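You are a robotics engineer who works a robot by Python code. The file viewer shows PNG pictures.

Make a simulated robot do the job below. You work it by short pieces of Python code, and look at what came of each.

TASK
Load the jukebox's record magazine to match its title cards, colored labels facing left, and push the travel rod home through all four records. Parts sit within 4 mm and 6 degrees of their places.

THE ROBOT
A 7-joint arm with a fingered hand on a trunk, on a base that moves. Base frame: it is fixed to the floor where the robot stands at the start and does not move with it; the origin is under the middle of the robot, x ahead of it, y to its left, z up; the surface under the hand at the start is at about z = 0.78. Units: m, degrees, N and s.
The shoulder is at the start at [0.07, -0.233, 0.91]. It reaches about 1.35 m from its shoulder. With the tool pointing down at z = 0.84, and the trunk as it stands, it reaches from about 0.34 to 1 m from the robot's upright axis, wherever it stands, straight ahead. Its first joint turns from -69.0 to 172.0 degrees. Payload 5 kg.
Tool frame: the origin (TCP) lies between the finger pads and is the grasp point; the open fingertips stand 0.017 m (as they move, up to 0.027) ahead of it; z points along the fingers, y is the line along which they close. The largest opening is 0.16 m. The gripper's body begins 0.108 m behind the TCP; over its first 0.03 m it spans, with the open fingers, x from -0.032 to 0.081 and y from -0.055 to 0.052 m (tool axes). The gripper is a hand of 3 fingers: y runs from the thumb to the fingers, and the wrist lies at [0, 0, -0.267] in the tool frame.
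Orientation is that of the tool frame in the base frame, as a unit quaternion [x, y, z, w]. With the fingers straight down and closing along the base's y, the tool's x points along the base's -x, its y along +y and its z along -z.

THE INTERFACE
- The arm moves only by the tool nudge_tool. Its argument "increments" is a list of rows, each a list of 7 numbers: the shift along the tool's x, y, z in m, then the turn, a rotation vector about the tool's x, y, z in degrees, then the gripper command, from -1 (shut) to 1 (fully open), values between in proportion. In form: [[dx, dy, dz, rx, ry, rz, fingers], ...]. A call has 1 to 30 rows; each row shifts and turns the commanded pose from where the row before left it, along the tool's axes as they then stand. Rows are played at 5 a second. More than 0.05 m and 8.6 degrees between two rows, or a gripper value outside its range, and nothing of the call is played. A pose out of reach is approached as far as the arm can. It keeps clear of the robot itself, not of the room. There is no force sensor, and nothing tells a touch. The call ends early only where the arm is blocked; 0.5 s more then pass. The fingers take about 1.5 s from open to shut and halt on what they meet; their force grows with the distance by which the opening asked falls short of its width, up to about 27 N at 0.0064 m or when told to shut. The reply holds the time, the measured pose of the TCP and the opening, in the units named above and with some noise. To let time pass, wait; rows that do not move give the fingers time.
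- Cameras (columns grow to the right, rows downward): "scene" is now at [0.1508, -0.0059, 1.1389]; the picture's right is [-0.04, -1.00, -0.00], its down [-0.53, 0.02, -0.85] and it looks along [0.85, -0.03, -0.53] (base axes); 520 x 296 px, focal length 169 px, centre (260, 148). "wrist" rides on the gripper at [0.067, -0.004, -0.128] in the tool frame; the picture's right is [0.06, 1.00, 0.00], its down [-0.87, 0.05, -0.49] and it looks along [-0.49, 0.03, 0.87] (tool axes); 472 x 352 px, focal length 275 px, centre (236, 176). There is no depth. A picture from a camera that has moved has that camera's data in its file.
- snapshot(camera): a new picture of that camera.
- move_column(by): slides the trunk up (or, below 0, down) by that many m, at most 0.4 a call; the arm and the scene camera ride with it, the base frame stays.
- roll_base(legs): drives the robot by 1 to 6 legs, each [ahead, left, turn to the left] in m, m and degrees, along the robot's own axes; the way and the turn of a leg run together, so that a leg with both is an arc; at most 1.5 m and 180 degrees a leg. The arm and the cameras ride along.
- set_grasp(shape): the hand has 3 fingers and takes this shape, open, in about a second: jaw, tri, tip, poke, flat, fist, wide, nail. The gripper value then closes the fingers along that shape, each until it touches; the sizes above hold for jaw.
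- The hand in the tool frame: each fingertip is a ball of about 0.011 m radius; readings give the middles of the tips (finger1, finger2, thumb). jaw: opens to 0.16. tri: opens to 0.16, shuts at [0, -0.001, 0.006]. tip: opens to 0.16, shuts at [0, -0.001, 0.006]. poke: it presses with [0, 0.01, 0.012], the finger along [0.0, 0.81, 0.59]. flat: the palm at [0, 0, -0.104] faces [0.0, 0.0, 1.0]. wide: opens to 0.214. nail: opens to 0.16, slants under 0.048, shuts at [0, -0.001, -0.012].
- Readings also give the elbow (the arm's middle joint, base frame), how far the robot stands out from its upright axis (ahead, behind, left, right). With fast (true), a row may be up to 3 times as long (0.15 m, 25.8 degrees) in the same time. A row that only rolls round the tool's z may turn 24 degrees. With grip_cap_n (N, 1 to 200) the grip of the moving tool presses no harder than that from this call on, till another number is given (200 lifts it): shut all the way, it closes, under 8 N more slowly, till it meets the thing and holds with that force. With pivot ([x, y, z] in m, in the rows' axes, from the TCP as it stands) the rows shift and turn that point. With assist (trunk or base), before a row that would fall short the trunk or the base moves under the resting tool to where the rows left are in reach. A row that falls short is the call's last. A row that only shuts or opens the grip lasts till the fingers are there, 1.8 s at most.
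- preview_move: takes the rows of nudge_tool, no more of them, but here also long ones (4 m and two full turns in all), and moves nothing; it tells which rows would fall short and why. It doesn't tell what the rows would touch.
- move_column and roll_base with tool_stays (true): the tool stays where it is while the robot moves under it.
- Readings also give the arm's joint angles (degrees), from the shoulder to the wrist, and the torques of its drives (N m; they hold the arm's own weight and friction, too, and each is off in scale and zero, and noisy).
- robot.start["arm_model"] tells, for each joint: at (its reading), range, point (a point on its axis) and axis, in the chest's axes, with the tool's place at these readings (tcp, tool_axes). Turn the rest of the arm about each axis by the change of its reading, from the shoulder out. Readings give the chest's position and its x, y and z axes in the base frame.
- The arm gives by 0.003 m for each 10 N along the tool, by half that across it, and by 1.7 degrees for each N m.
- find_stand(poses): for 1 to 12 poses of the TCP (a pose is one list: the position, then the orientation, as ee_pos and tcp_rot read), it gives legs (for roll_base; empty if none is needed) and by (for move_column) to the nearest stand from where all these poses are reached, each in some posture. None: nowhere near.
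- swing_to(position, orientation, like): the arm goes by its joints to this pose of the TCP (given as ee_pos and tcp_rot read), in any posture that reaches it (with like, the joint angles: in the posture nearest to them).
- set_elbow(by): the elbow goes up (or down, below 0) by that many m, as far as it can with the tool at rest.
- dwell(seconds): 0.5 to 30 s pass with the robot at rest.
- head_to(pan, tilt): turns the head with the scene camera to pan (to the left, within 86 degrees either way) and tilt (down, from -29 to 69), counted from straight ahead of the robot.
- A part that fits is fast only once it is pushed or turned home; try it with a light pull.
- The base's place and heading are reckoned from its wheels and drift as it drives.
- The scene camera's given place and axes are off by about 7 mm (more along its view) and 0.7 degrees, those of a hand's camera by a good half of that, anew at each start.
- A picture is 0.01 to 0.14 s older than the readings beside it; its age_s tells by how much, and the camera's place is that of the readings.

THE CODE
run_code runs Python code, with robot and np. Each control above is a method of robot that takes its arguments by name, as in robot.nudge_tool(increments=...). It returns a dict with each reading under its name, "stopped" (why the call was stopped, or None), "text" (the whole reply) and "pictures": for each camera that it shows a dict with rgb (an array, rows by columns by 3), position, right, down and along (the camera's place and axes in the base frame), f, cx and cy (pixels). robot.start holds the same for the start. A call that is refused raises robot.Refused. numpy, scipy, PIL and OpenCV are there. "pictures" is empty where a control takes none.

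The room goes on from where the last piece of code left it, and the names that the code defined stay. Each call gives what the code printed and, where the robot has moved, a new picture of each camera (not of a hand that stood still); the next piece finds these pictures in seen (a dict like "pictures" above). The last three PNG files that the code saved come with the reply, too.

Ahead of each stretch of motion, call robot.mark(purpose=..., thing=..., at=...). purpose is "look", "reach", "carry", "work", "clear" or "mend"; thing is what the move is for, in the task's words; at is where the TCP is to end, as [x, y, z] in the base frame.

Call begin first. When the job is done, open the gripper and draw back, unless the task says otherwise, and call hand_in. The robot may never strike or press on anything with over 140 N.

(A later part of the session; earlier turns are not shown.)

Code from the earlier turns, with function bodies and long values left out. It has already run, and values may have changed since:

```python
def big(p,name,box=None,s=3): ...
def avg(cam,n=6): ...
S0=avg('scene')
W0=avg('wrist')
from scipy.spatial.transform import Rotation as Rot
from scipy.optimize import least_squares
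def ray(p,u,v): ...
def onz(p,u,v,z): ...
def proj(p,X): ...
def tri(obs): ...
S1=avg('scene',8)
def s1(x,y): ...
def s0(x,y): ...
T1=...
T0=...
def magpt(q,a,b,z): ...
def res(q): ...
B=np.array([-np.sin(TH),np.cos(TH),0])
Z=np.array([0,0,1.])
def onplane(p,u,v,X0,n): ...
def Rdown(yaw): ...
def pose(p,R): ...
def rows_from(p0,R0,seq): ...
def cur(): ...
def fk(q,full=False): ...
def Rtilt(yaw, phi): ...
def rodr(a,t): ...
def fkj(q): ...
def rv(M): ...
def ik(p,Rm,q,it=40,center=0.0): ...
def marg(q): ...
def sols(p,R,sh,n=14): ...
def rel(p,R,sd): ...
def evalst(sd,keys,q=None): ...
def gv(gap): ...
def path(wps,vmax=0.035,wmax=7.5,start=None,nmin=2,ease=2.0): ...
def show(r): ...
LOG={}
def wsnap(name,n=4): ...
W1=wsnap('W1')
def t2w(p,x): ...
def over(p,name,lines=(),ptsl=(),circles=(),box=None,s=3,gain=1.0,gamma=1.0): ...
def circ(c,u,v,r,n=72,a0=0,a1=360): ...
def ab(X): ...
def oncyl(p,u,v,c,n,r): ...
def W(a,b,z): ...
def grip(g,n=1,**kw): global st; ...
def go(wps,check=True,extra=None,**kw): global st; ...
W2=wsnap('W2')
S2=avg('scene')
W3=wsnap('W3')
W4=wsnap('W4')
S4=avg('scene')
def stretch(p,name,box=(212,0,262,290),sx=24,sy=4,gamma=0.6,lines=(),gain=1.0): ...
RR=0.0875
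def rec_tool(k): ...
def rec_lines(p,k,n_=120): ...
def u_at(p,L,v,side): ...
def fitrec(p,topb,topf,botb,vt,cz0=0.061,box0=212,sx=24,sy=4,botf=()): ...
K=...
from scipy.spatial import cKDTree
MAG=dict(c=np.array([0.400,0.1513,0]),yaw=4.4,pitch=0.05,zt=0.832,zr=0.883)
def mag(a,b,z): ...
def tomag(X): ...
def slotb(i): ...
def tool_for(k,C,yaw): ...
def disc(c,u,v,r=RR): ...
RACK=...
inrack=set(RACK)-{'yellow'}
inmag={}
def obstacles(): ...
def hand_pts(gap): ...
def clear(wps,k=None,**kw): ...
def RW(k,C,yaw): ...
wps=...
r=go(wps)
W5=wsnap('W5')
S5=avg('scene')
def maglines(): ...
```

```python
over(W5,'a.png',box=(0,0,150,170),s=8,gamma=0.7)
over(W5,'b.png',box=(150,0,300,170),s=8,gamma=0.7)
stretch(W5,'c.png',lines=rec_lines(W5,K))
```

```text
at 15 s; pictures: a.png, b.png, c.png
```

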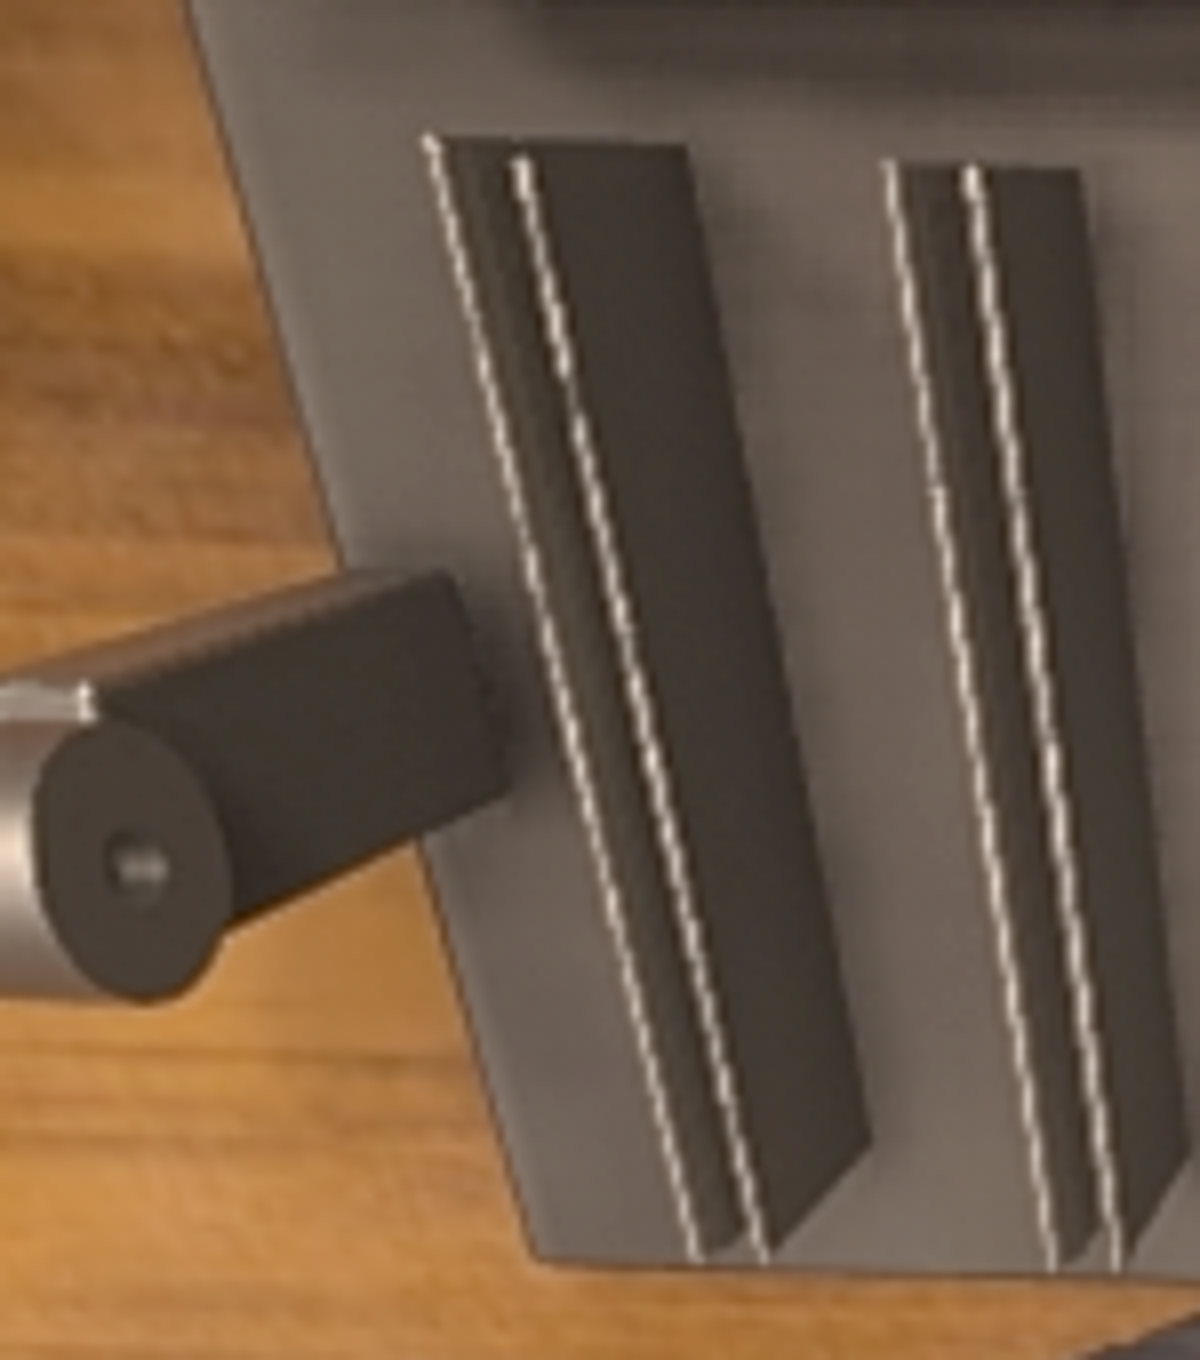

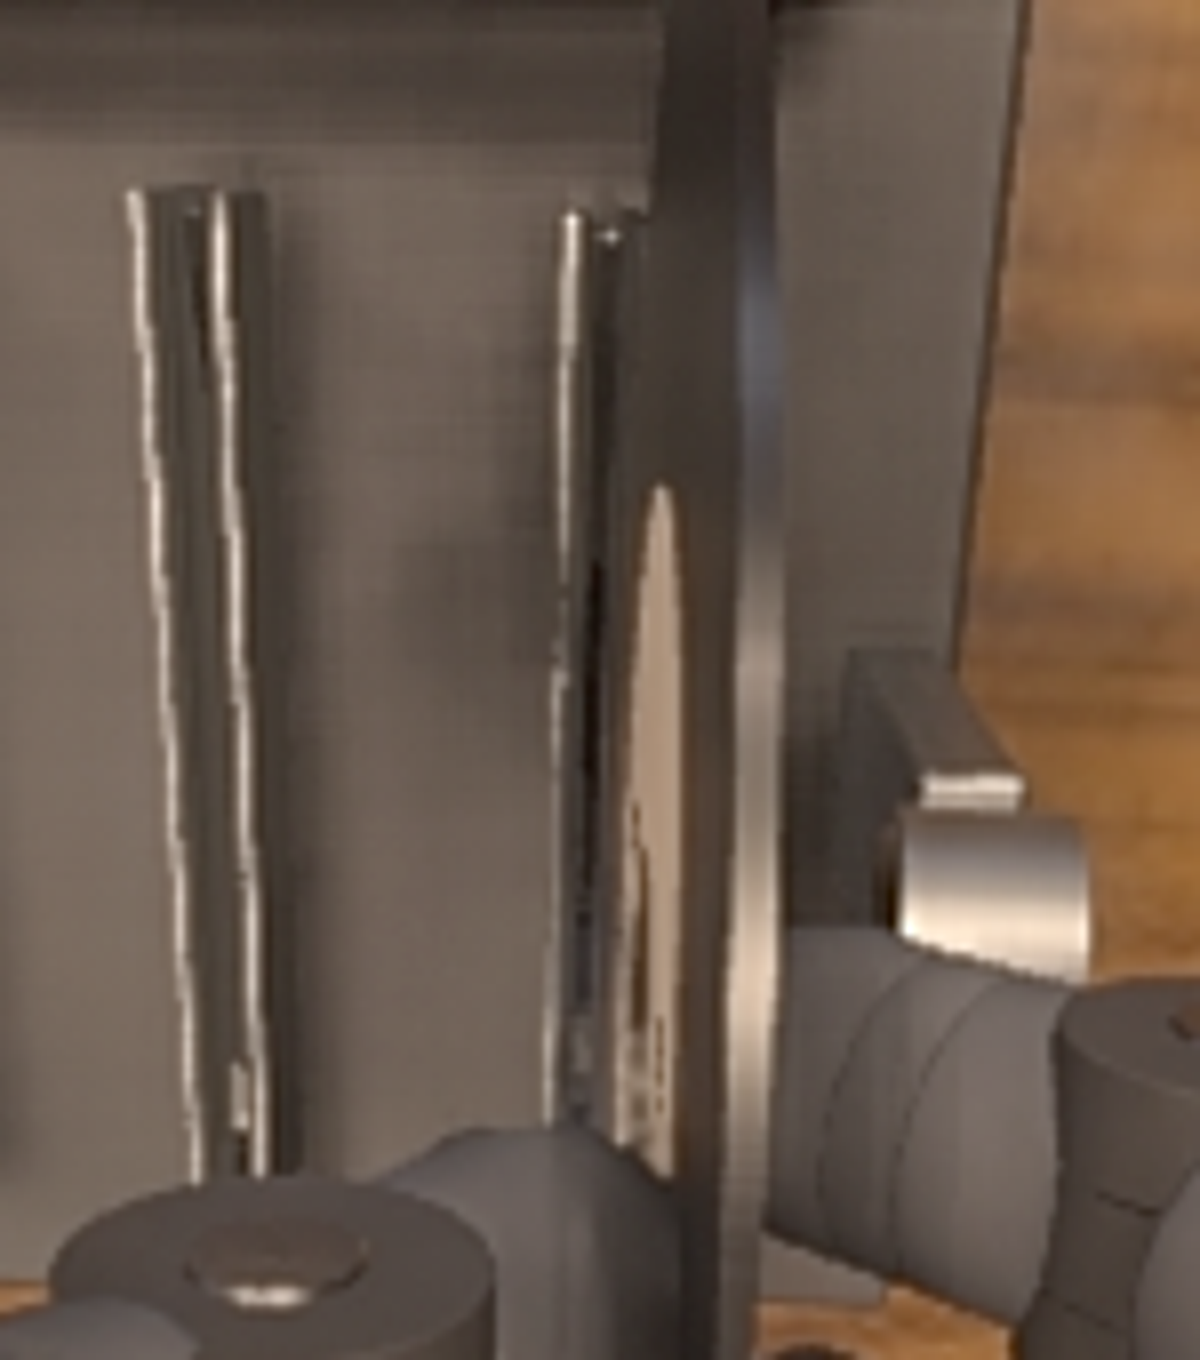

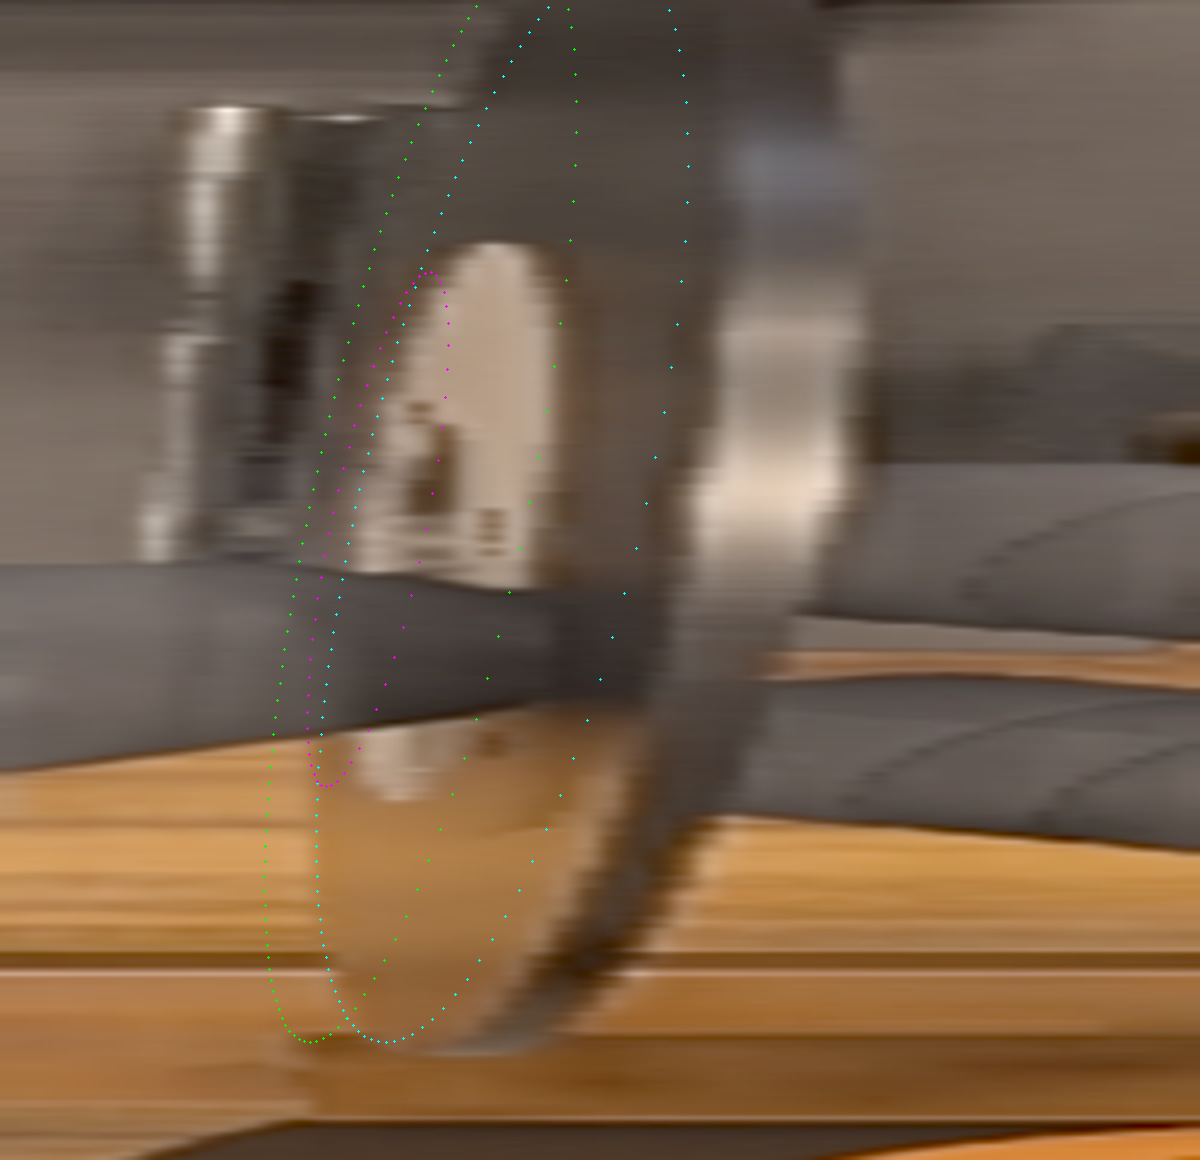

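```python
W0['p']=np.array(robot.start['ee_pos']);W0['R']=Rot.from_quat(robot.start['tcp_rot'])
for n,p in [('W0',W0)]+list(LOG.items()):
    print(n,p['R'].inv().apply(p['position']-p['p']),[p['R'].inv().apply(p[k]) for k in('right','along')])
q=r['pictures']['wrist'];print(q['position'],W5['position'],seen['wrist']['position'])
for s_ in (S1,S2,S4,S5): print(s_['position'],s_['right'],s_['along'])
print(r['text'])
```

```text
W0 [ 0.0678 -0.0038 -0.1297] [array([ 0.0613,  0.9982, -0.0007]), array([-0.4917,  0.0308,  0.8702])]
W1 [ 0.0674 -0.0052 -0.1271] [array([0.0639, 0.998 , 0.0003]), array([-0.4898,  0.0312,  0.8712])]
W2 [ 0.0661 -0.0046 -0.1297] [array([0.0631, 0.998 , 0.0003]), array([-0.4894,  0.0307,  0.8715])]
W3 [ 0.0664 -0.0048 -0.1295] [array([ 0.0629,  0.998 , -0.0018]), array([-0.4914,  0.0324,  0.8702])]
W4 [ 0.0667 -0.0054 -0.1277] [array([0.0647, 0.9979, 0.0015]), array([-0.4913,  0.0307,  0.8705])]
W5 [ 0.0668 -0.0031 -0.1285] [array([ 0.0641,  0.998 , -0.0008]), array([-0.491 ,  0.0322,  0.8705])]
Traceback (most recent call last):
  File "code25", line 5, in <module>
    q=r['pictures']['wrist'];print(q['position'],W5['position'],seen['wrist']['position'])
      ~~~~~~~~~~~~~^^^^^^^^^
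KeyError: 'wrist'
at 15 s; pictures: none, as the robot has not moved
```

```python
WS=[W0,W1,W2,W3,W4,W5]
def camR(p):
    M=np.c_[p['right'],p['down'],p['along']];return Rot.from_matrix(M)
CP=np.mean([p['R'].inv().apply(p['position']-p['p']) for p in WS],0);CR=Rot.concatenate([p['R'].inv()*camR(p) for p in WS]).mean()
print(CP,CR.as_matrix())
def fixp(p):
    p['p_read'],p['R_read']=p['p'],p['R']
    p['R']=camR(p)*CR.inv();p['p']=p['position']-p['R'].apply(CP);return p
for p in WS: fixp(p);print(p['p']-p['p_read'])
_ws=wsnap
def wsnap(name,n=4): return fixp(_ws(name,n))
def corr(p,e):
    R=camR(p);q=dict(p);q['position']=p['position']+R.apply(e[:3]);M=(R*Rot.from_rotvec(e[3:6],degrees=True)).as_matrix()
    q['right'],q['down'],q['along']=M.T;return q
pk4=([(722,50),(720,200),(703,400),(672,560),(605,750),(555,870),(480,1000)],[(835,50),(838,200),(815,400),(745,660),(675,850),(590,980)],[(575,5),(505,120),(460,240),(405,380),(375,520),(335,750),(342,880)],1052)
pk5=([(718,320),(692,500),(635,750),(580,880),(510,1000)],[(840,70),(862,200),(865,330),(845,500),(770,680),(705,840),(620,980)],[(500,20),(462,85),(312,780),(315,880),(335,970)],1056)
print(fitrec(W4,*pk4));K=fitrec(W5,*pk5)
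over(S5,'a.png',box=(105,20,215,145),s=9,gamma=0.6)
over(W5,'b.png',box=(120,250,330,352),s=7,gamma=0.8)
over(S1,'c.png',box=(90,15,320,95),s=7,gamma=0.8)
```

```text
[ 0.0669 -0.0045 -0.1287] [[ 0.0633 -0.869  -0.4908]
 [ 0.998   0.055   0.0313]
 [-0.0002 -0.4918  0.8707]]
[-0.0008  0.0006  0.001 ]
[ 0.0008 -0.0006 -0.0017]
[0.0001 0.0006 0.0009]
[0.0001 0.0006 0.0008]
[ 0.001   0.0003 -0.0009]
[-0.0001  0.0015 -0.0001]
rec [-0.0056 -0.0002  0.06   -2.4289 -0.2692] [-0.2  0.2 -0.  -0.2  0.2  0.1 -0.1 -0.6  0.   0.2  0.3 -0.1 -0.1  0.3  0.2 -0.2  0.2 -0.   0.1 -0.3 -0.6 -0.5]
[-0.0056 -0.0002  0.06   -2.4289 -0.2692]
rec [-0.0044 -0.0002  0.0592 -3.3617 -0.3637] [ 0.6  0.8  0.3  0.2 -0.3 -0.6 -0.5 -0.6 -0.7  0.4  0.3 -0.3  0.5  0.3 -0.4 -0.1  0.1 -1.  -0.9]
at 15 s; pictures: a.png, b.png, c.png
```

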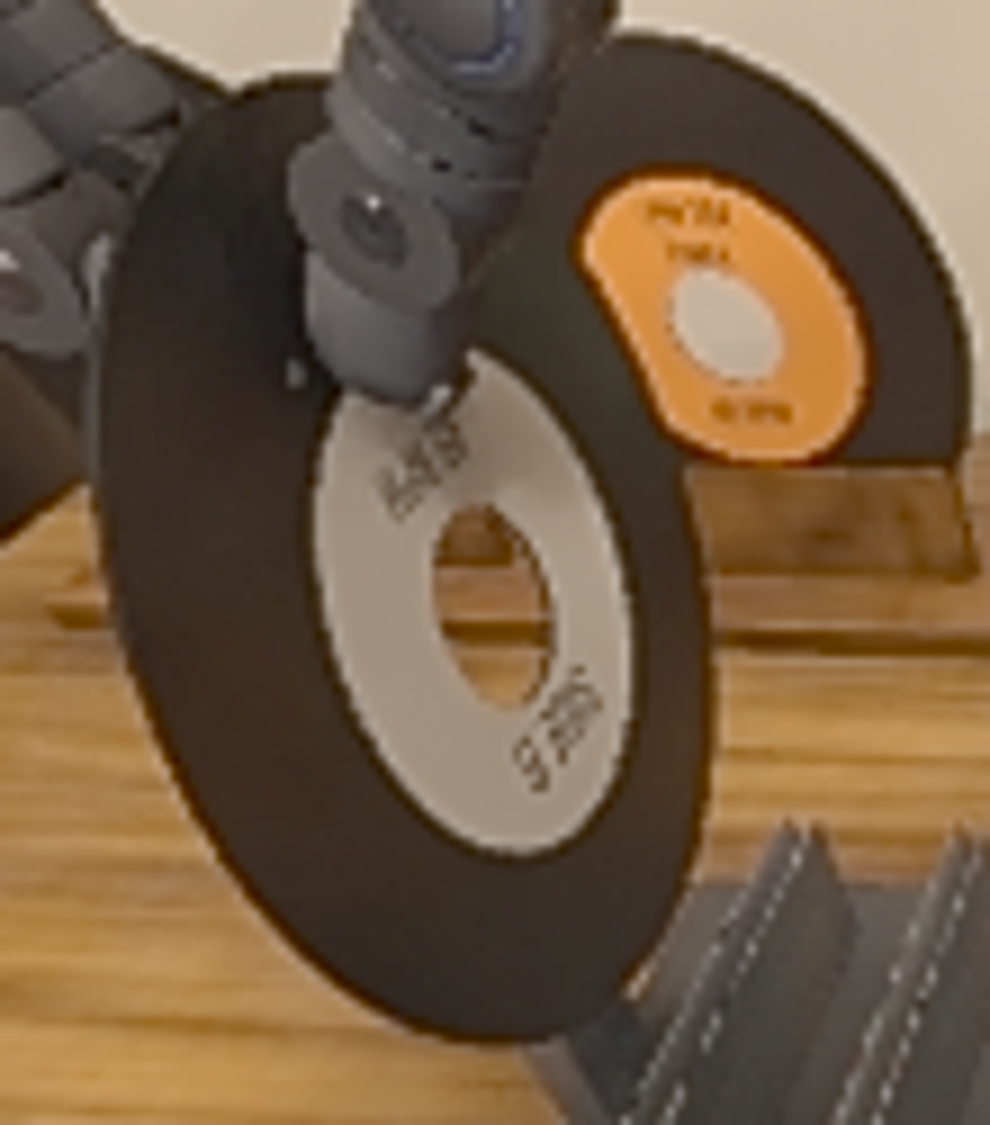

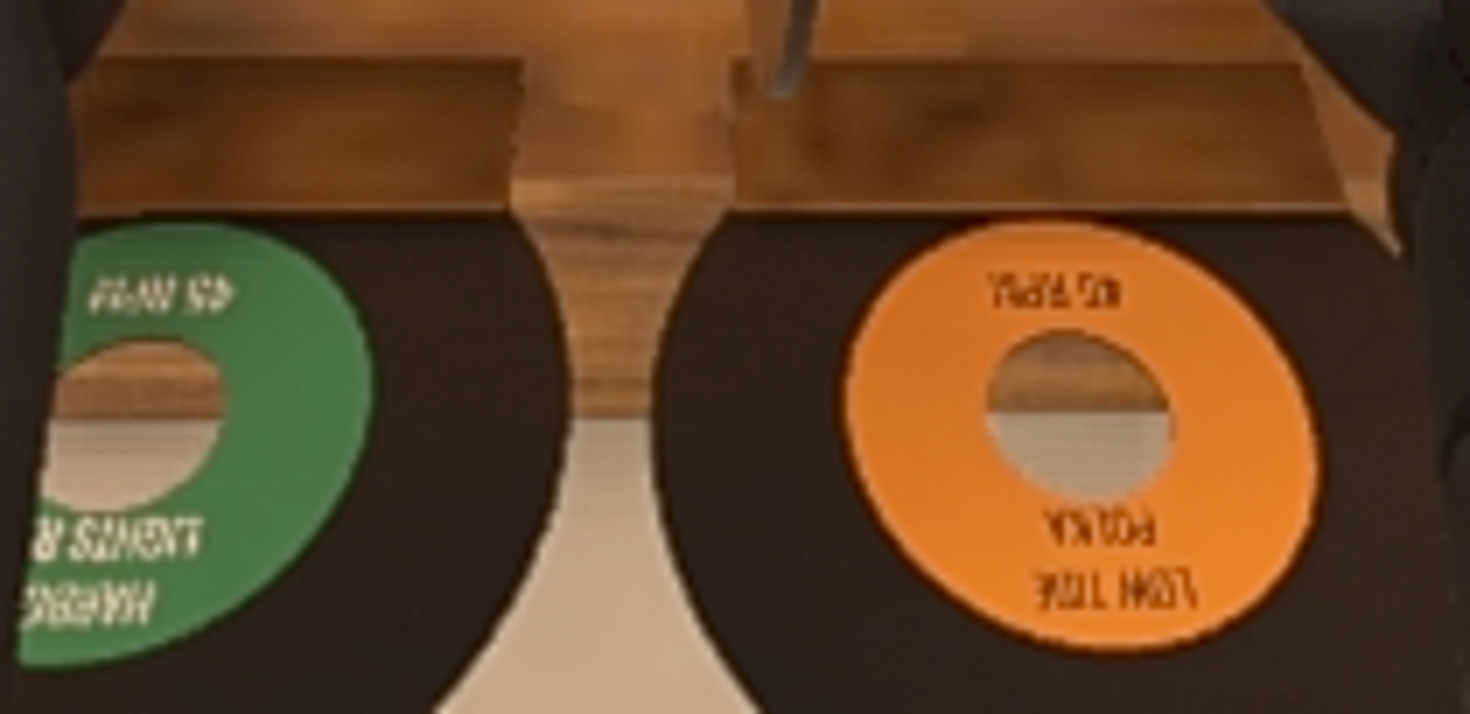

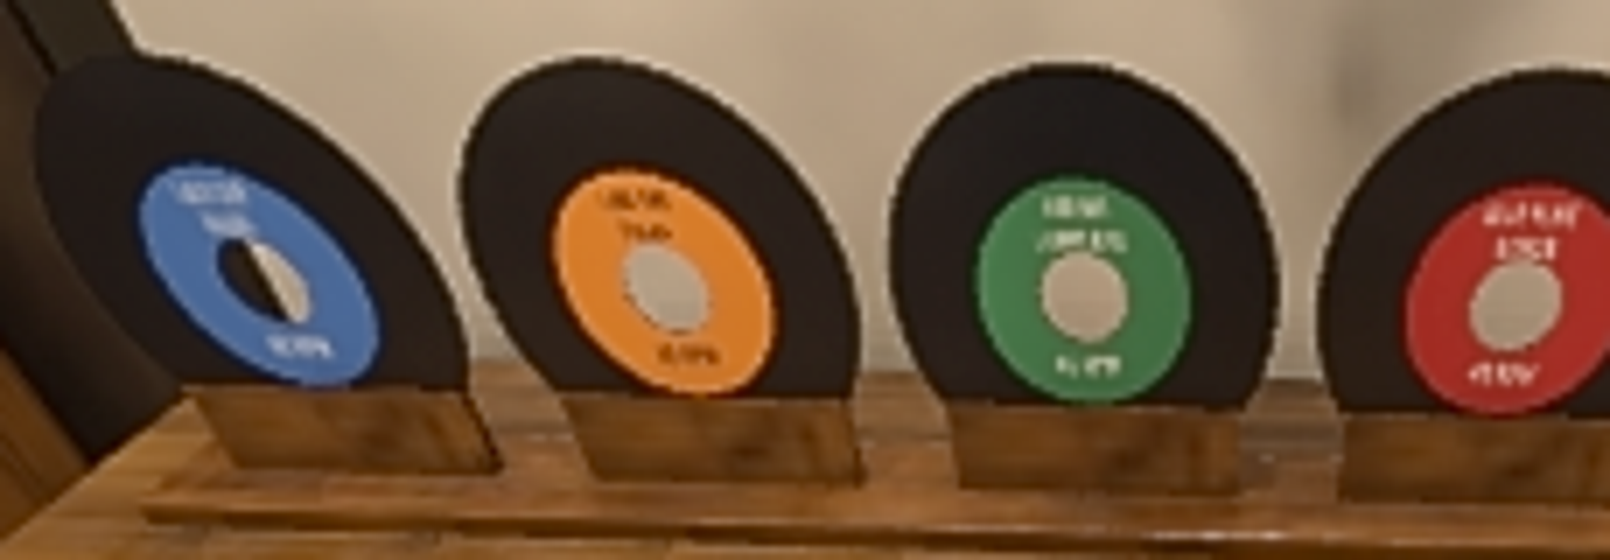

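```python
def wa(x,y): return (x/8,y/8)
def wb(x,y): return (150+x/8,y/8)
def dline(p,X1,X2,uv):
    a,b=proj(p,np.array([X1,X2]));d=(b-a)/np.linalg.norm(b-a);e=np.array(uv)-a;return d[0]*e[1]-d[1]*e[0]
def dcurve(p,L,uv):
    U=proj(p,L);i=np.argmin(np.linalg.norm(U-uv,axis=1));i=min(max(i,1),len(U)-2)
    d=U[i+1]-U[i-1];d/=np.linalg.norm(d);e=np.array(uv)-U[i];return d[0]*e[1]-d[1]*e[0]
out5=[(105+x/9,20+y/9) for x,y in [(98,450),(125,650),(200,820),(300,955),(400,1020),(500,1040),(600,1010),(690,860),(712,680),(690,475),(625,340),(290,75),(160,160),(110,290)]]
names='x y th pitch L w zt zr bR bL PL PW Pa wb ZB ra rb rth rp rz'.split()
def unpack(x):
    return x[:6],x[6:12],dict(zip(names,x[12:32])),x[32:37]
def resB(x,verbose=False):
    eW,eS,m,k=unpack(x);q=(m['x'],m['y'],m['th']);o={}
    w0,w1,w2,w5=[corr(p,eW) for p in(W0,W1,W2,W5)];c0,c1,c5=[corr(p,eS) for p in(S0,S1,S5)]
    L,w,zt,pitch,ZB,wb_=m['L'],m['w'],m['zt'],m['pitch'],m['ZB'],m['wb']
    P=lambda p,a,b,z,uv,s=1:list((proj(p,magpt(q,a,b,z))[0]-uv)/s)
    t=[]
    for p,T,f in((c1,T1,s1),(c0,T0,s0)):
        for i in range(4):
            b=(1.5-i)*pitch
            for (da,db),uv in zip([(L,w),(L,-w),(-L,w),(-L,-w)],T[i]): t+=P(p,da,b+db,zt,f(*uv),0.7)
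    t+=P(c1,L,1.5*pitch-wb_,ZB,s1(652,245))+P(c1,L,0.5*pitch-wb_,ZB,s1(830,255))+P(c0,L,1.5*pitch-wb_,ZB,s0(712,285))+P(c0,L,0.5*pitch-wb_,ZB,s0(917,268))
    t+=P(c1,0,m['bR'],m['zr'],s1(1330,178),.5)+P(c0,0,m['bR'],m['zr'],s0(1410,162),.5)+P(c1,0,m['bL'],m['zr'],s1(207,135),.5)+P(c0,0,m['bL'],m['zr'],s0(185,266),.5)
    t+=P(c1,m['PL'],m['PW'],ZB,s1(470,197))+P(c1,m['PL'],-m['PW'],ZB,s1(1380,235))+P(c1,m['Pa'],m['PW'],ZB,s1(40,995))+P(c1,m['Pa'],-m['PW'],ZB,s1(1355,1078))
    o['scene_mag']=t;t=[]
    for b,a,uv in[(-1.5*pitch-w,-L,wa(428,135)),(-1.5*pitch+w,-L,wa(518,147)),(-1.5*pitch-w,L,wa(698,1255)),(-1.5*pitch+w,L,wa(768,1260)),(-.5*pitch-w,-L,wa(888,160)),(-.5*pitch+w,-L,wa(970,168)),(-.5*pitch-w,L,wa(1053,1268)),(-.5*pitch+w,L,wa(1118,1270)),(.5*pitch-w,-L,wb(133,190)),(.5*pitch+w,-L,wb(220,193)),(1.5*pitch-w,-L,wb(571,210))]:
        t+=P(w5,a,b,zt,uv,0.4)
    for b,uv in[(.5*pitch-w,wb(198,1175)),(.5*pitch+w,wb(262,1170)),(1.5*pitch-w,wb(550,1110))]:
        t.append(dline(w5,magpt(q,-L,b,zt),magpt(q,L,b,zt),uv)/0.4)
    t+=P(w5,-L,-1.5*pitch+wb_,ZB,wa(688,147),.6)+P(w5,L,-1.5*pitch+wb_,ZB,wa(872,1142),.6)+P(w5,-L,-.5*pitch+wb_,ZB,wa(1080,172),.6)+P(w5,L,-.5*pitch+wb_,ZB,wa(1192,1155),.6)
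    t+=P(w5,m['PL'],-m['PW'],ZB,wa(535,1255),.6)+P(w5,m['PL'],m['PW'],ZB,wb(885,1300),.6)
    t+=P(w5,0,m['bR']+0.012,m['zr'],wa(135,862),.6)
    o['wrist_mag']=t;t=[]
    def hole(i): return magpt((0,0,m['rth']),m['ra'],m['rb']+i*m['rp'],m['rz'])
    for p,i,uv,s in[(c0,1,(230+302/8,90+305/8),.4),(c0,2,(50+1302/8,90+328/8),.4),(c0,0,(230+721/8,90+283/8),.4),(c0,3,(50+830/8,90+355/8),.4),(c0,4,(50+330/8,90+380/8),.4),
        (c1,4,(90+264/7,15+281/7),.4),(c1,3,(90+666/7,15+289/7),.4),(c1,2,(90+1084/7,15+296/7),.4),(c1,1,(90+1515/7,15+305/7),.4),
        (w0,1,(597/3,244/3),1),(w0,2,(1053/3,234/3),1),(w0,0,(143/3,256/3),1),(w5,3,(120+1080/7,250+413/7),.7),(w5,2,(120+124/7,250+422/7),1)]:
        t+=list((proj(p,hole(i))[0]-uv)/s)
    for b,uv in[(-.07,(190+345/8,160/8)),(.07,(190+298/8,1195/8))]:
        t.append((proj(w1,magpt((0,0,m['rth']),m['ra']+0.005,m['rb']+b,m['rz']-0.051))[0,1]-uv[1])/2)
    t.append(dline(w1,hole(0)+[0.001,0,0.0875],hole(1)+[0.001,0,0.0875],(190+360/8,1000/8))/1.5)
    o['rack']=t;t=[]
    Ls=rec_lines(w5,k,240)
    for pk,l,side in((pk5[0],0,'top'),(pk5[1],1,'top'),(pk5[2],0,'bot')):
        for x_,y_ in pk: t.append((u_at(w5,Ls[l],y_/4,side)-(212+x_/24))/0.6)
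    t.append((proj(w5,Ls[0])[:,1].max()-pk5[3]/4)/1.0)
    for j,uv in enumerate(out5): t.append(dcurve(c5,Ls[0 if 5<=j<=10 else 1],uv)/0.5)
    t.append((k[1]-0.0003)/0.0007);t.append((k[2]-(0.945-m['rz']))/0.001)
    o['rec']=t;t=[]
    for p,tips,uvs in[(w2,W2['tips'],[(838,409),(815,562),(588,481)]),(w0,np.array(robot.start['fingertips']),[(1230,428),(1172,578),(188,455)]),(w1,W1['tips'],[(897,408),(868,562),(520,470)])]:
        for X,uv in zip(tips,uvs): t+=list((proj(p,t2w(p,X))[0]-np.array(uv)/3)/3)
    o['tips']=t
    o['prior']=list(eW/[.003,.003,.004,.4,.4,.4])+list(eS/[.005,.005,.008,.7,.7,.7])
    if verbose:
        for n in o: print(n,np.round(o[n],1))
    return np.concatenate([o[n] for n in o])
x0=np.r_[np.zeros(12),0.403,0.146,0.075,0.05,0.07,0.0045,0.832,0.883,-0.118,0.118,0.095,0.13,-0.149,0.005,0.788,0.692,-0.303,0.082,0.194,0.883,K]
xs=np.r_[[.001]*3,[.1]*3,[.001]*3,[.1]*3,[.001]*20,.001,.001,.001,.1,.1]
sb=least_squares(resB,x0,x_scale=xs,loss='soft_l1',f_scale=1.5)
resB(sb.x,True);eW,eS,m,Kb=unpack(sb.x);print(eW,eS,{k:round(v,4) for k,v in m.items()},np.degrees([m['th'],m['rth']]),Kb)
print(np.sqrt(np.diag(np.linalg.inv(sb.jac.T@sb.jac))))
```

```text
scene_mag [-0.6  0.1 -0.   0.2 -0.8  0.9 -0.1  0.7 -0.6 -0.3  0.3 -0.3  0.5 -0.6  0.6 -0.7 -0.1 -0.3  0.4 -0.5  0.1 -0.1  0.6 -0.5 -0.3 -0.4  0.5 -0.5 -0.
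  0.2  0.3  0.3 -0.5 -0.1 -0.   0.  -0.1 -0.2  0.6 -0.8 -0.5 -0.6  0.1 -0.6  0.2  0.3  0.2 -0.1 -0.3 -0.4 -0.1 -0.6  0.3 -0.   0.4 -0.2 -0.2 -0.2
  0.2 -0.4  0.4  0.5  0.3  0.4  0.1  1.3  0.2  1.   0.4  0.3 -0.   0.3 -1.   0.7  0.1 -0.2  0.3  1.1 -0.3 -0.2  0.6  0.1 -0.7 -0.3 -0.8 -0.1 -0.7
 -0.3]
wrist_mag [ 0.8  0.5 -0.3 -1.7 -0.2  0.8 -1.  -0.2  0.2  0.9  1.  -0.1  0.4 -0.5  0.7 -0.6  0.6 -0.5 -0.9  0.  -0.4  1.1 -0.2  0.4 -0.  -0.6 -0.7  0.5  0.4
  0.1 -1.2 -0.  -0.5 -0.8  0.7 -0.5 -0.7 -0.4  0.9]
rack [ 0.2  0.3 -0.5  0.3 -0.3  0.4  0.1 -0.4  0.1 -0.1 -0.3 -0.  -0.   0.  -0.3  0.6  0.3  0.5 -0.4  0.5  0.1  0.   0.   0.3 -0.2  0.  -0.2  0.1  0.
  0.2  0.2]
rec [ 0.7  0.8  0.2  0.2 -0.2 -0.7 -0.9 -1.2 -1.4  0.5  0.5  0.   1.   0.8 -0.1  0.1  0.1 -0.2 -1.2  0.5  0.1  0.6 -0.4 -0.8 -0.2 -1.3 -1.3  1.  -1.8
 -0.2 -0.3 -1.  -0.2  0.8]
tips [ 0.6  0.   0.6 -0.3 -2.  -0.2 -0.6 -0.2 -0.1 -0.5 -0.9 -0.1  0.8  0.8  1.4 -0.3 -1.6  0.4]
prior [ 0.3  0.2  0.8  0.1 -0.5  1.2  0.7 -0.3  0.6  0.5 -0.5  0.1]
[ 0.0008  0.0005  0.0031  0.0538 -0.1931  0.4637] [ 0.0036 -0.0013  0.0051  0.351  -0.3628  0.0408] {'x': np.float64(0.4033), 'y': np.float64(0.1487), 'th': np.float64(0.0781), 'pitch': np.float64(0.0504), 'L': np.float64(0.0703), 'w': np.float64(0.0047), 'zt': np.float64(0.8355), 'zr': np.float64(0.8851), 'bR': np.float64(-0.1168), 'bL': np.float64(0.1189), 'PL': np.float64(0.0925), 'PW': np.float64(0.1291), 'Pa': np.float64(-0.1488), 'wb': np.float64(0.0054), 'ZB': np.float64(0.7926), 'ra': np.float64(0.6911), 'rb': np.float64(-0.2977), 'rth': np.float64(0.0763), 'rp': np.float64(0.1902), 'rz': np.float64(0.8872)} [4.473  4.3722] [-0.0055  0.0002  0.0586 -3.0764  0.0778]
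[0.0007 0.0007 0.0011 0.1623 0.1669 0.1305 0.0014 0.0013 0.0009 0.1531 0.1511 0.0917 0.0007 0.0006 0.0028 0.0002 0.0003 0.0001 0.0016 0.0016 0.0006
 0.0009 0.0009 0.0008 0.0015 0.0005 0.002  0.0008 0.0018 0.0025 0.0004 0.0014 0.0009 0.0005 0.0012 0.2009 0.1819]
at 15 s; pictures: none, as the robot has not moved
```

```python
MAG.update(c=np.array([m['x'],m['y'],0]),yaw=np.degrees(m['th']),pitch=m['pitch'],zt=m['zt'],zr=m['zr'])
w5=corr(W5,eW)
K=fitrec(w5,*pk5,cz0=0.0585)
def recstate(p,k):
    c,e1,e2,n=rec_tool(k);C=t2w(p,c);bot=t2w(p,c+e2*RR);top=t2w(p,c-e2*RR);N=p['R'].apply(n)
    print('centre',tomag(C),'bottom',tomag(bot),'top',tomag(top),'yaw',round(np.degrees(np.arctan2(-N[0],N[1]))-MAG['yaw'],2),'lean',round(np.degrees(np.arcsin(N[2])),2))
recstate(w5,K);recstate(w5,Kb);print(slotb(1))
stretch(w5,'a.png',lines=rec_lines(w5,K)[:2]+[np.linspace(mag(-.07,slotb(1)+s,MAG['zt']),mag(.07,slotb(1)+s,MAG['zt']),40) for s in(-.0047,.0047)])
```

```text
rec [-0.0038  0.      0.0578 -3.1232  0.07  ] [ 0.5  0.5  0.1  0.1 -0.3 -0.1 -0.3 -0.5 -0.7  0.4  0.3 -0.1  0.2  0.1 -0.2 -0.   0.  -0.3 -0.4]
centre [-0.007   0.0796  0.9469] bottom [-0.0069  0.0789  0.8594] top [-0.0072  0.0803  1.0344] yaw -0.26 lean -0.45
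centre [-0.0054  0.0797  0.9461] bottom [-0.0052  0.0791  0.8586] top [-0.0056  0.0804  1.0336] yaw -0.27 lean -0.41
0.07567326807711638
at 15 s; pictures: a.png
```

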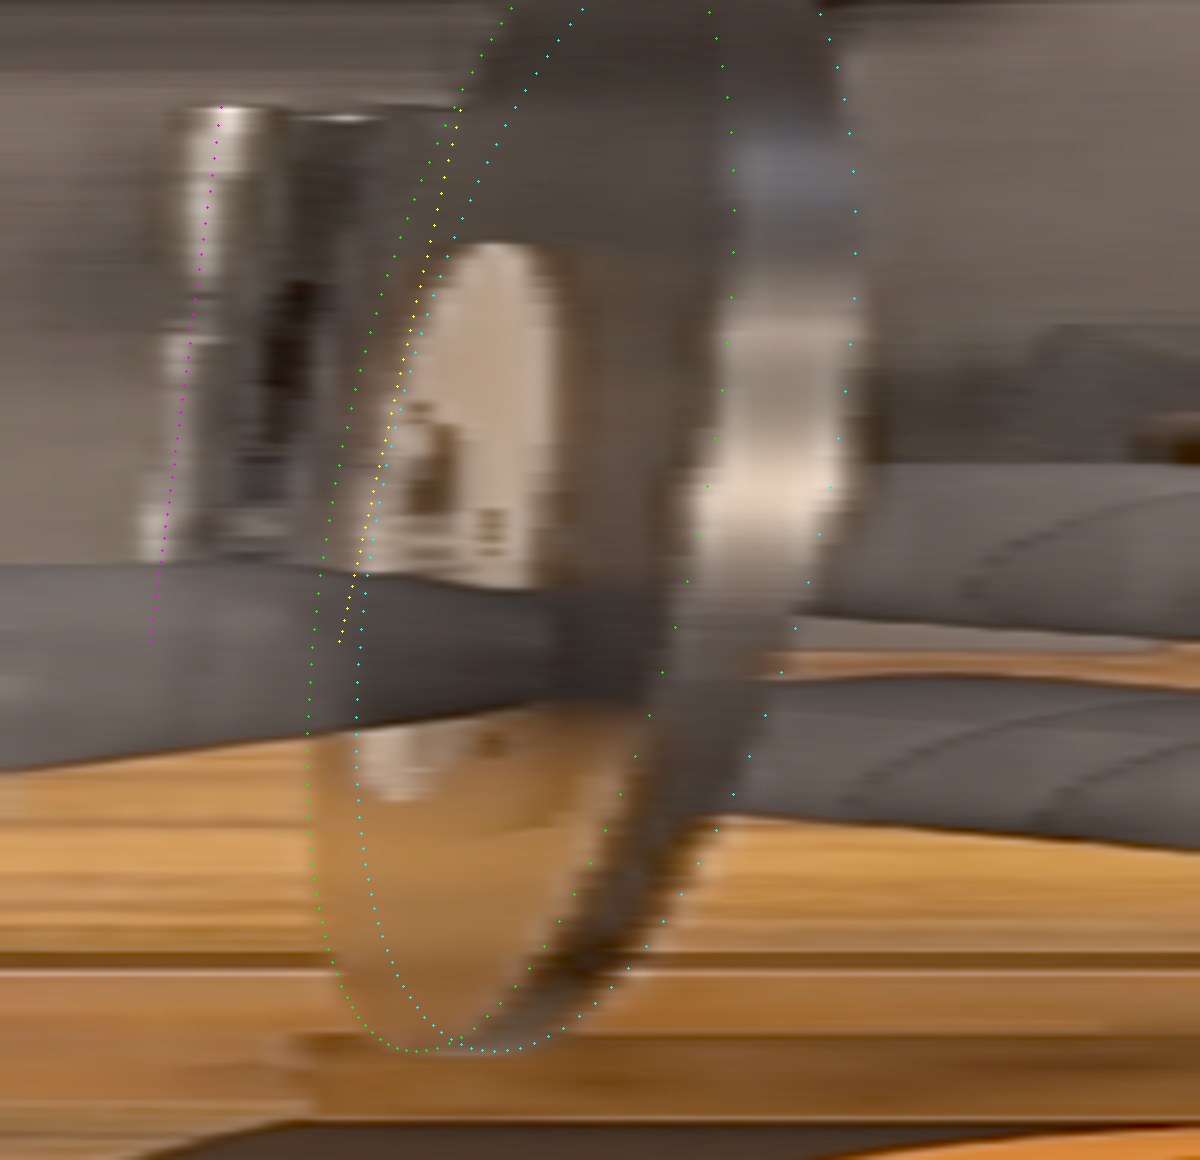

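```python
def cur():
    p=robot.snapshot(camera='wrist')['pictures']['wrist'];R=camR(p)*CR.inv();return p['position']-R.apply(CP),R
K=np.array([-0.005,0.0001,0.0585,-3.1,0.07])
r=go([RW(K,mag(0,slotb(1),0.932),MAG['yaw']),RW(K,mag(0,slotb(1),0.912),MAG['yaw'])],vmax=0.012)
W6=wsnap('W6');w6=corr(W6,eW);S6=corr(avg('scene'),eS)
recstate(w6,K)
def slotl(i): return [np.linspace(mag(-.07,slotb(i)+s,MAG['zt']),mag(.07,slotb(i)+s,MAG['zt']),40) for s in(-.0047,.0047)]
stretch(w6,'a.png',lines=rec_lines(w6,K)[:2]+slotl(1))
over(S6,'b.png',box=(100,20,300,212),s=6,gamma=0.7,lines=rec_lines(w6,K)[:1])
```

```text
t 16.3 p [0.3957 0.2221 0.9717] eul [4.46 0.35 3.2 ] gap 0.0002 stopped None
 q [142.4, 5.2, -86.2, 113.2, -66.8, 48.7, 117.7] tq [30.66, 7.86, 15.17, -15.21, 0.52, -0.05, 0.23] chest [0.0024, -0.0003, 0.9108]
 tips [[0.0158, 0.0106, 0.0052], [-0.0147, 0.0091, 0.006], [-0.0002, -0.0092, 0.0031]]
 ab [0.4119 0.1904 0.9717] err [ 0.0032 -0.0013  0.0012]
centre [0.0025 0.0755 0.9109] bottom [0.0025 0.0759 0.8234] top [0.0025 0.075  0.9984] yaw -0.25 lean 0.27
at 16 s; pictures: scene, wrist, a.png, b.png
```

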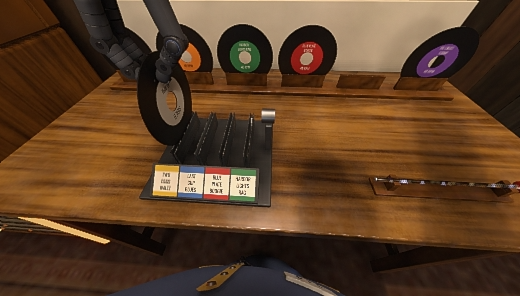

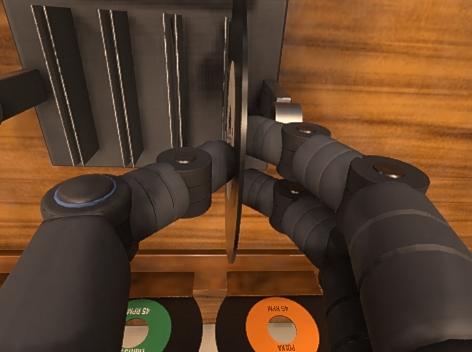

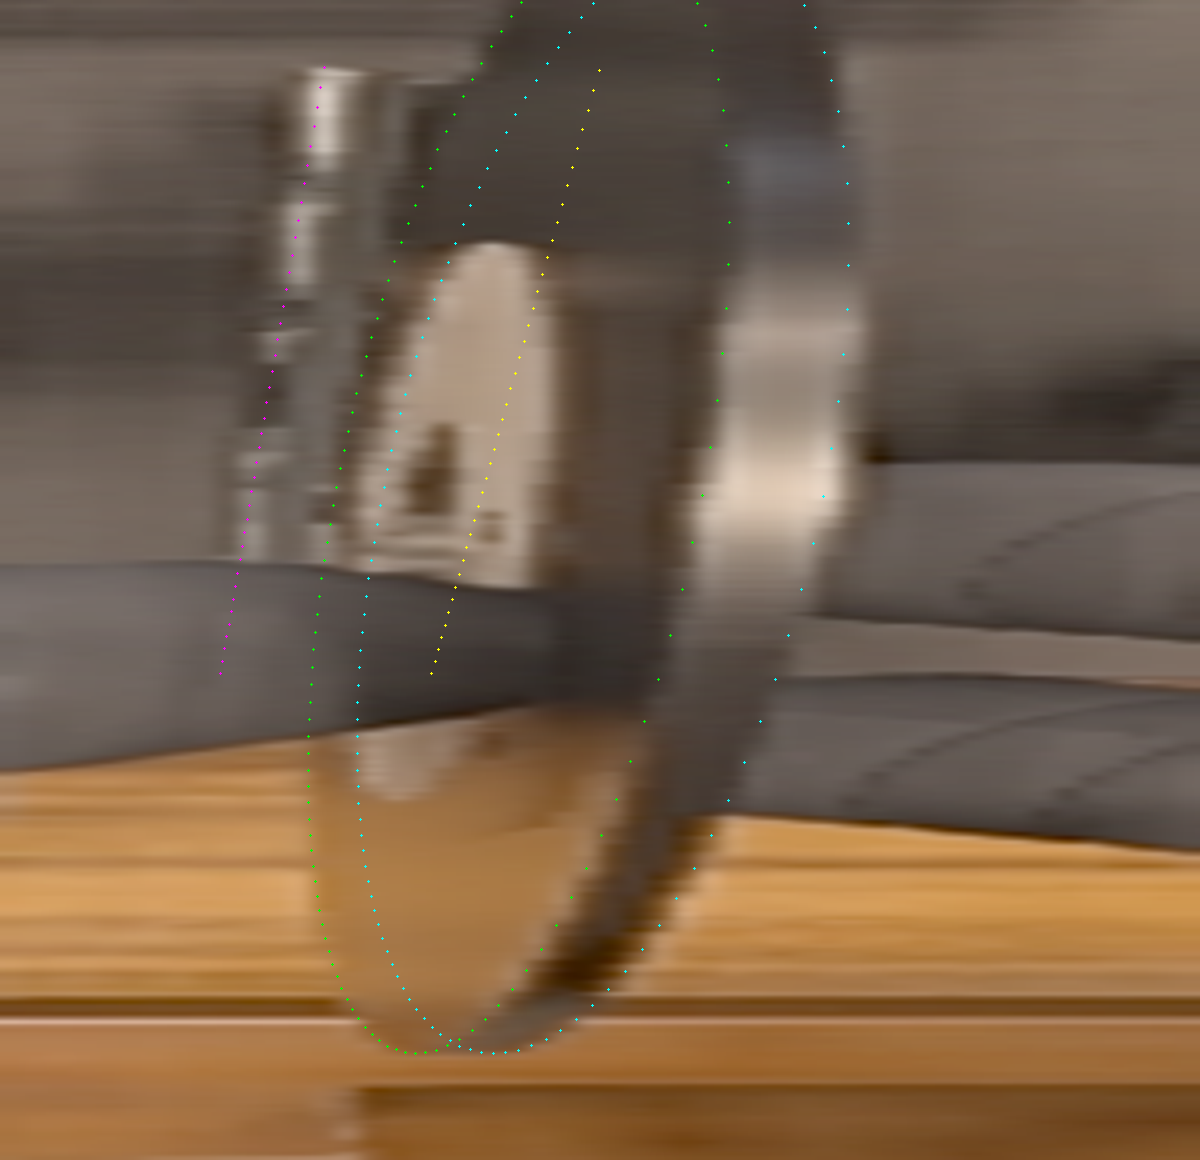

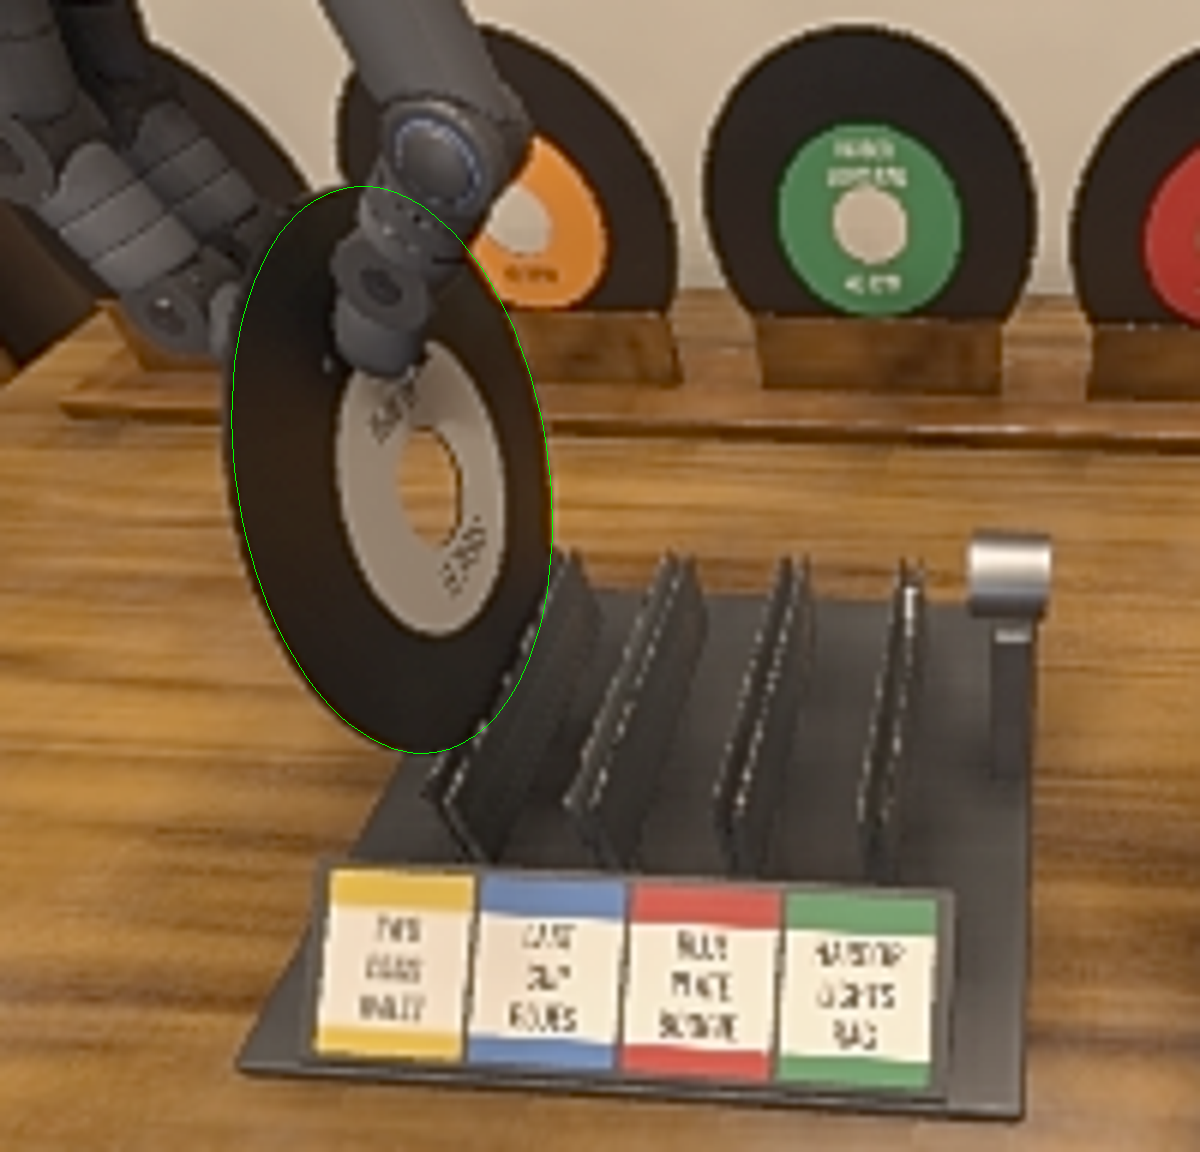

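```python
r=go([RW(K,mag(0,slotb(1),0.8865),MAG['yaw'])],vmax=0.01)
W7=wsnap('W7');w7=corr(W7,eW);S7=corr(avg('scene'),eS)
recstate(w7,K)
stretch(w7,'a.png',lines=rec_lines(w7,K)[:2]+slotl(1))
over(S7,'b.png',box=(100,20,300,212),s=6,gamma=0.7,lines=rec_lines(w7,K)[:1])
```

```text
t 18.3 p [0.3913 0.2228 0.9464] eul [4.81 0.23 2.86] gap 0.0002 stopped None
 q [141.1, 4.6, -86.6, 115.1, -65.5, 46.8, 119.2] tq [30.97, 7.57, 15.26, -15.2, 0.47, -0.06, 0.12] chest [0.0024, -0.0003, 0.9103]
 tips [[0.0158, 0.0106, 0.0052], [-0.0147, 0.0091, 0.006], [-0.0002, -0.0092, 0.0031]]
 ab [0.4076 0.1914 0.9464] err [-0.0012 -0.0006  0.0014]
centre [-0.0004  0.075   0.8874] bottom [-0.0005  0.0745  0.7999] top [-0.0002  0.0754  0.9749] yaw 0.33 lean -0.28
at 18 s; pictures: scene, wrist, a.png, b.png
```

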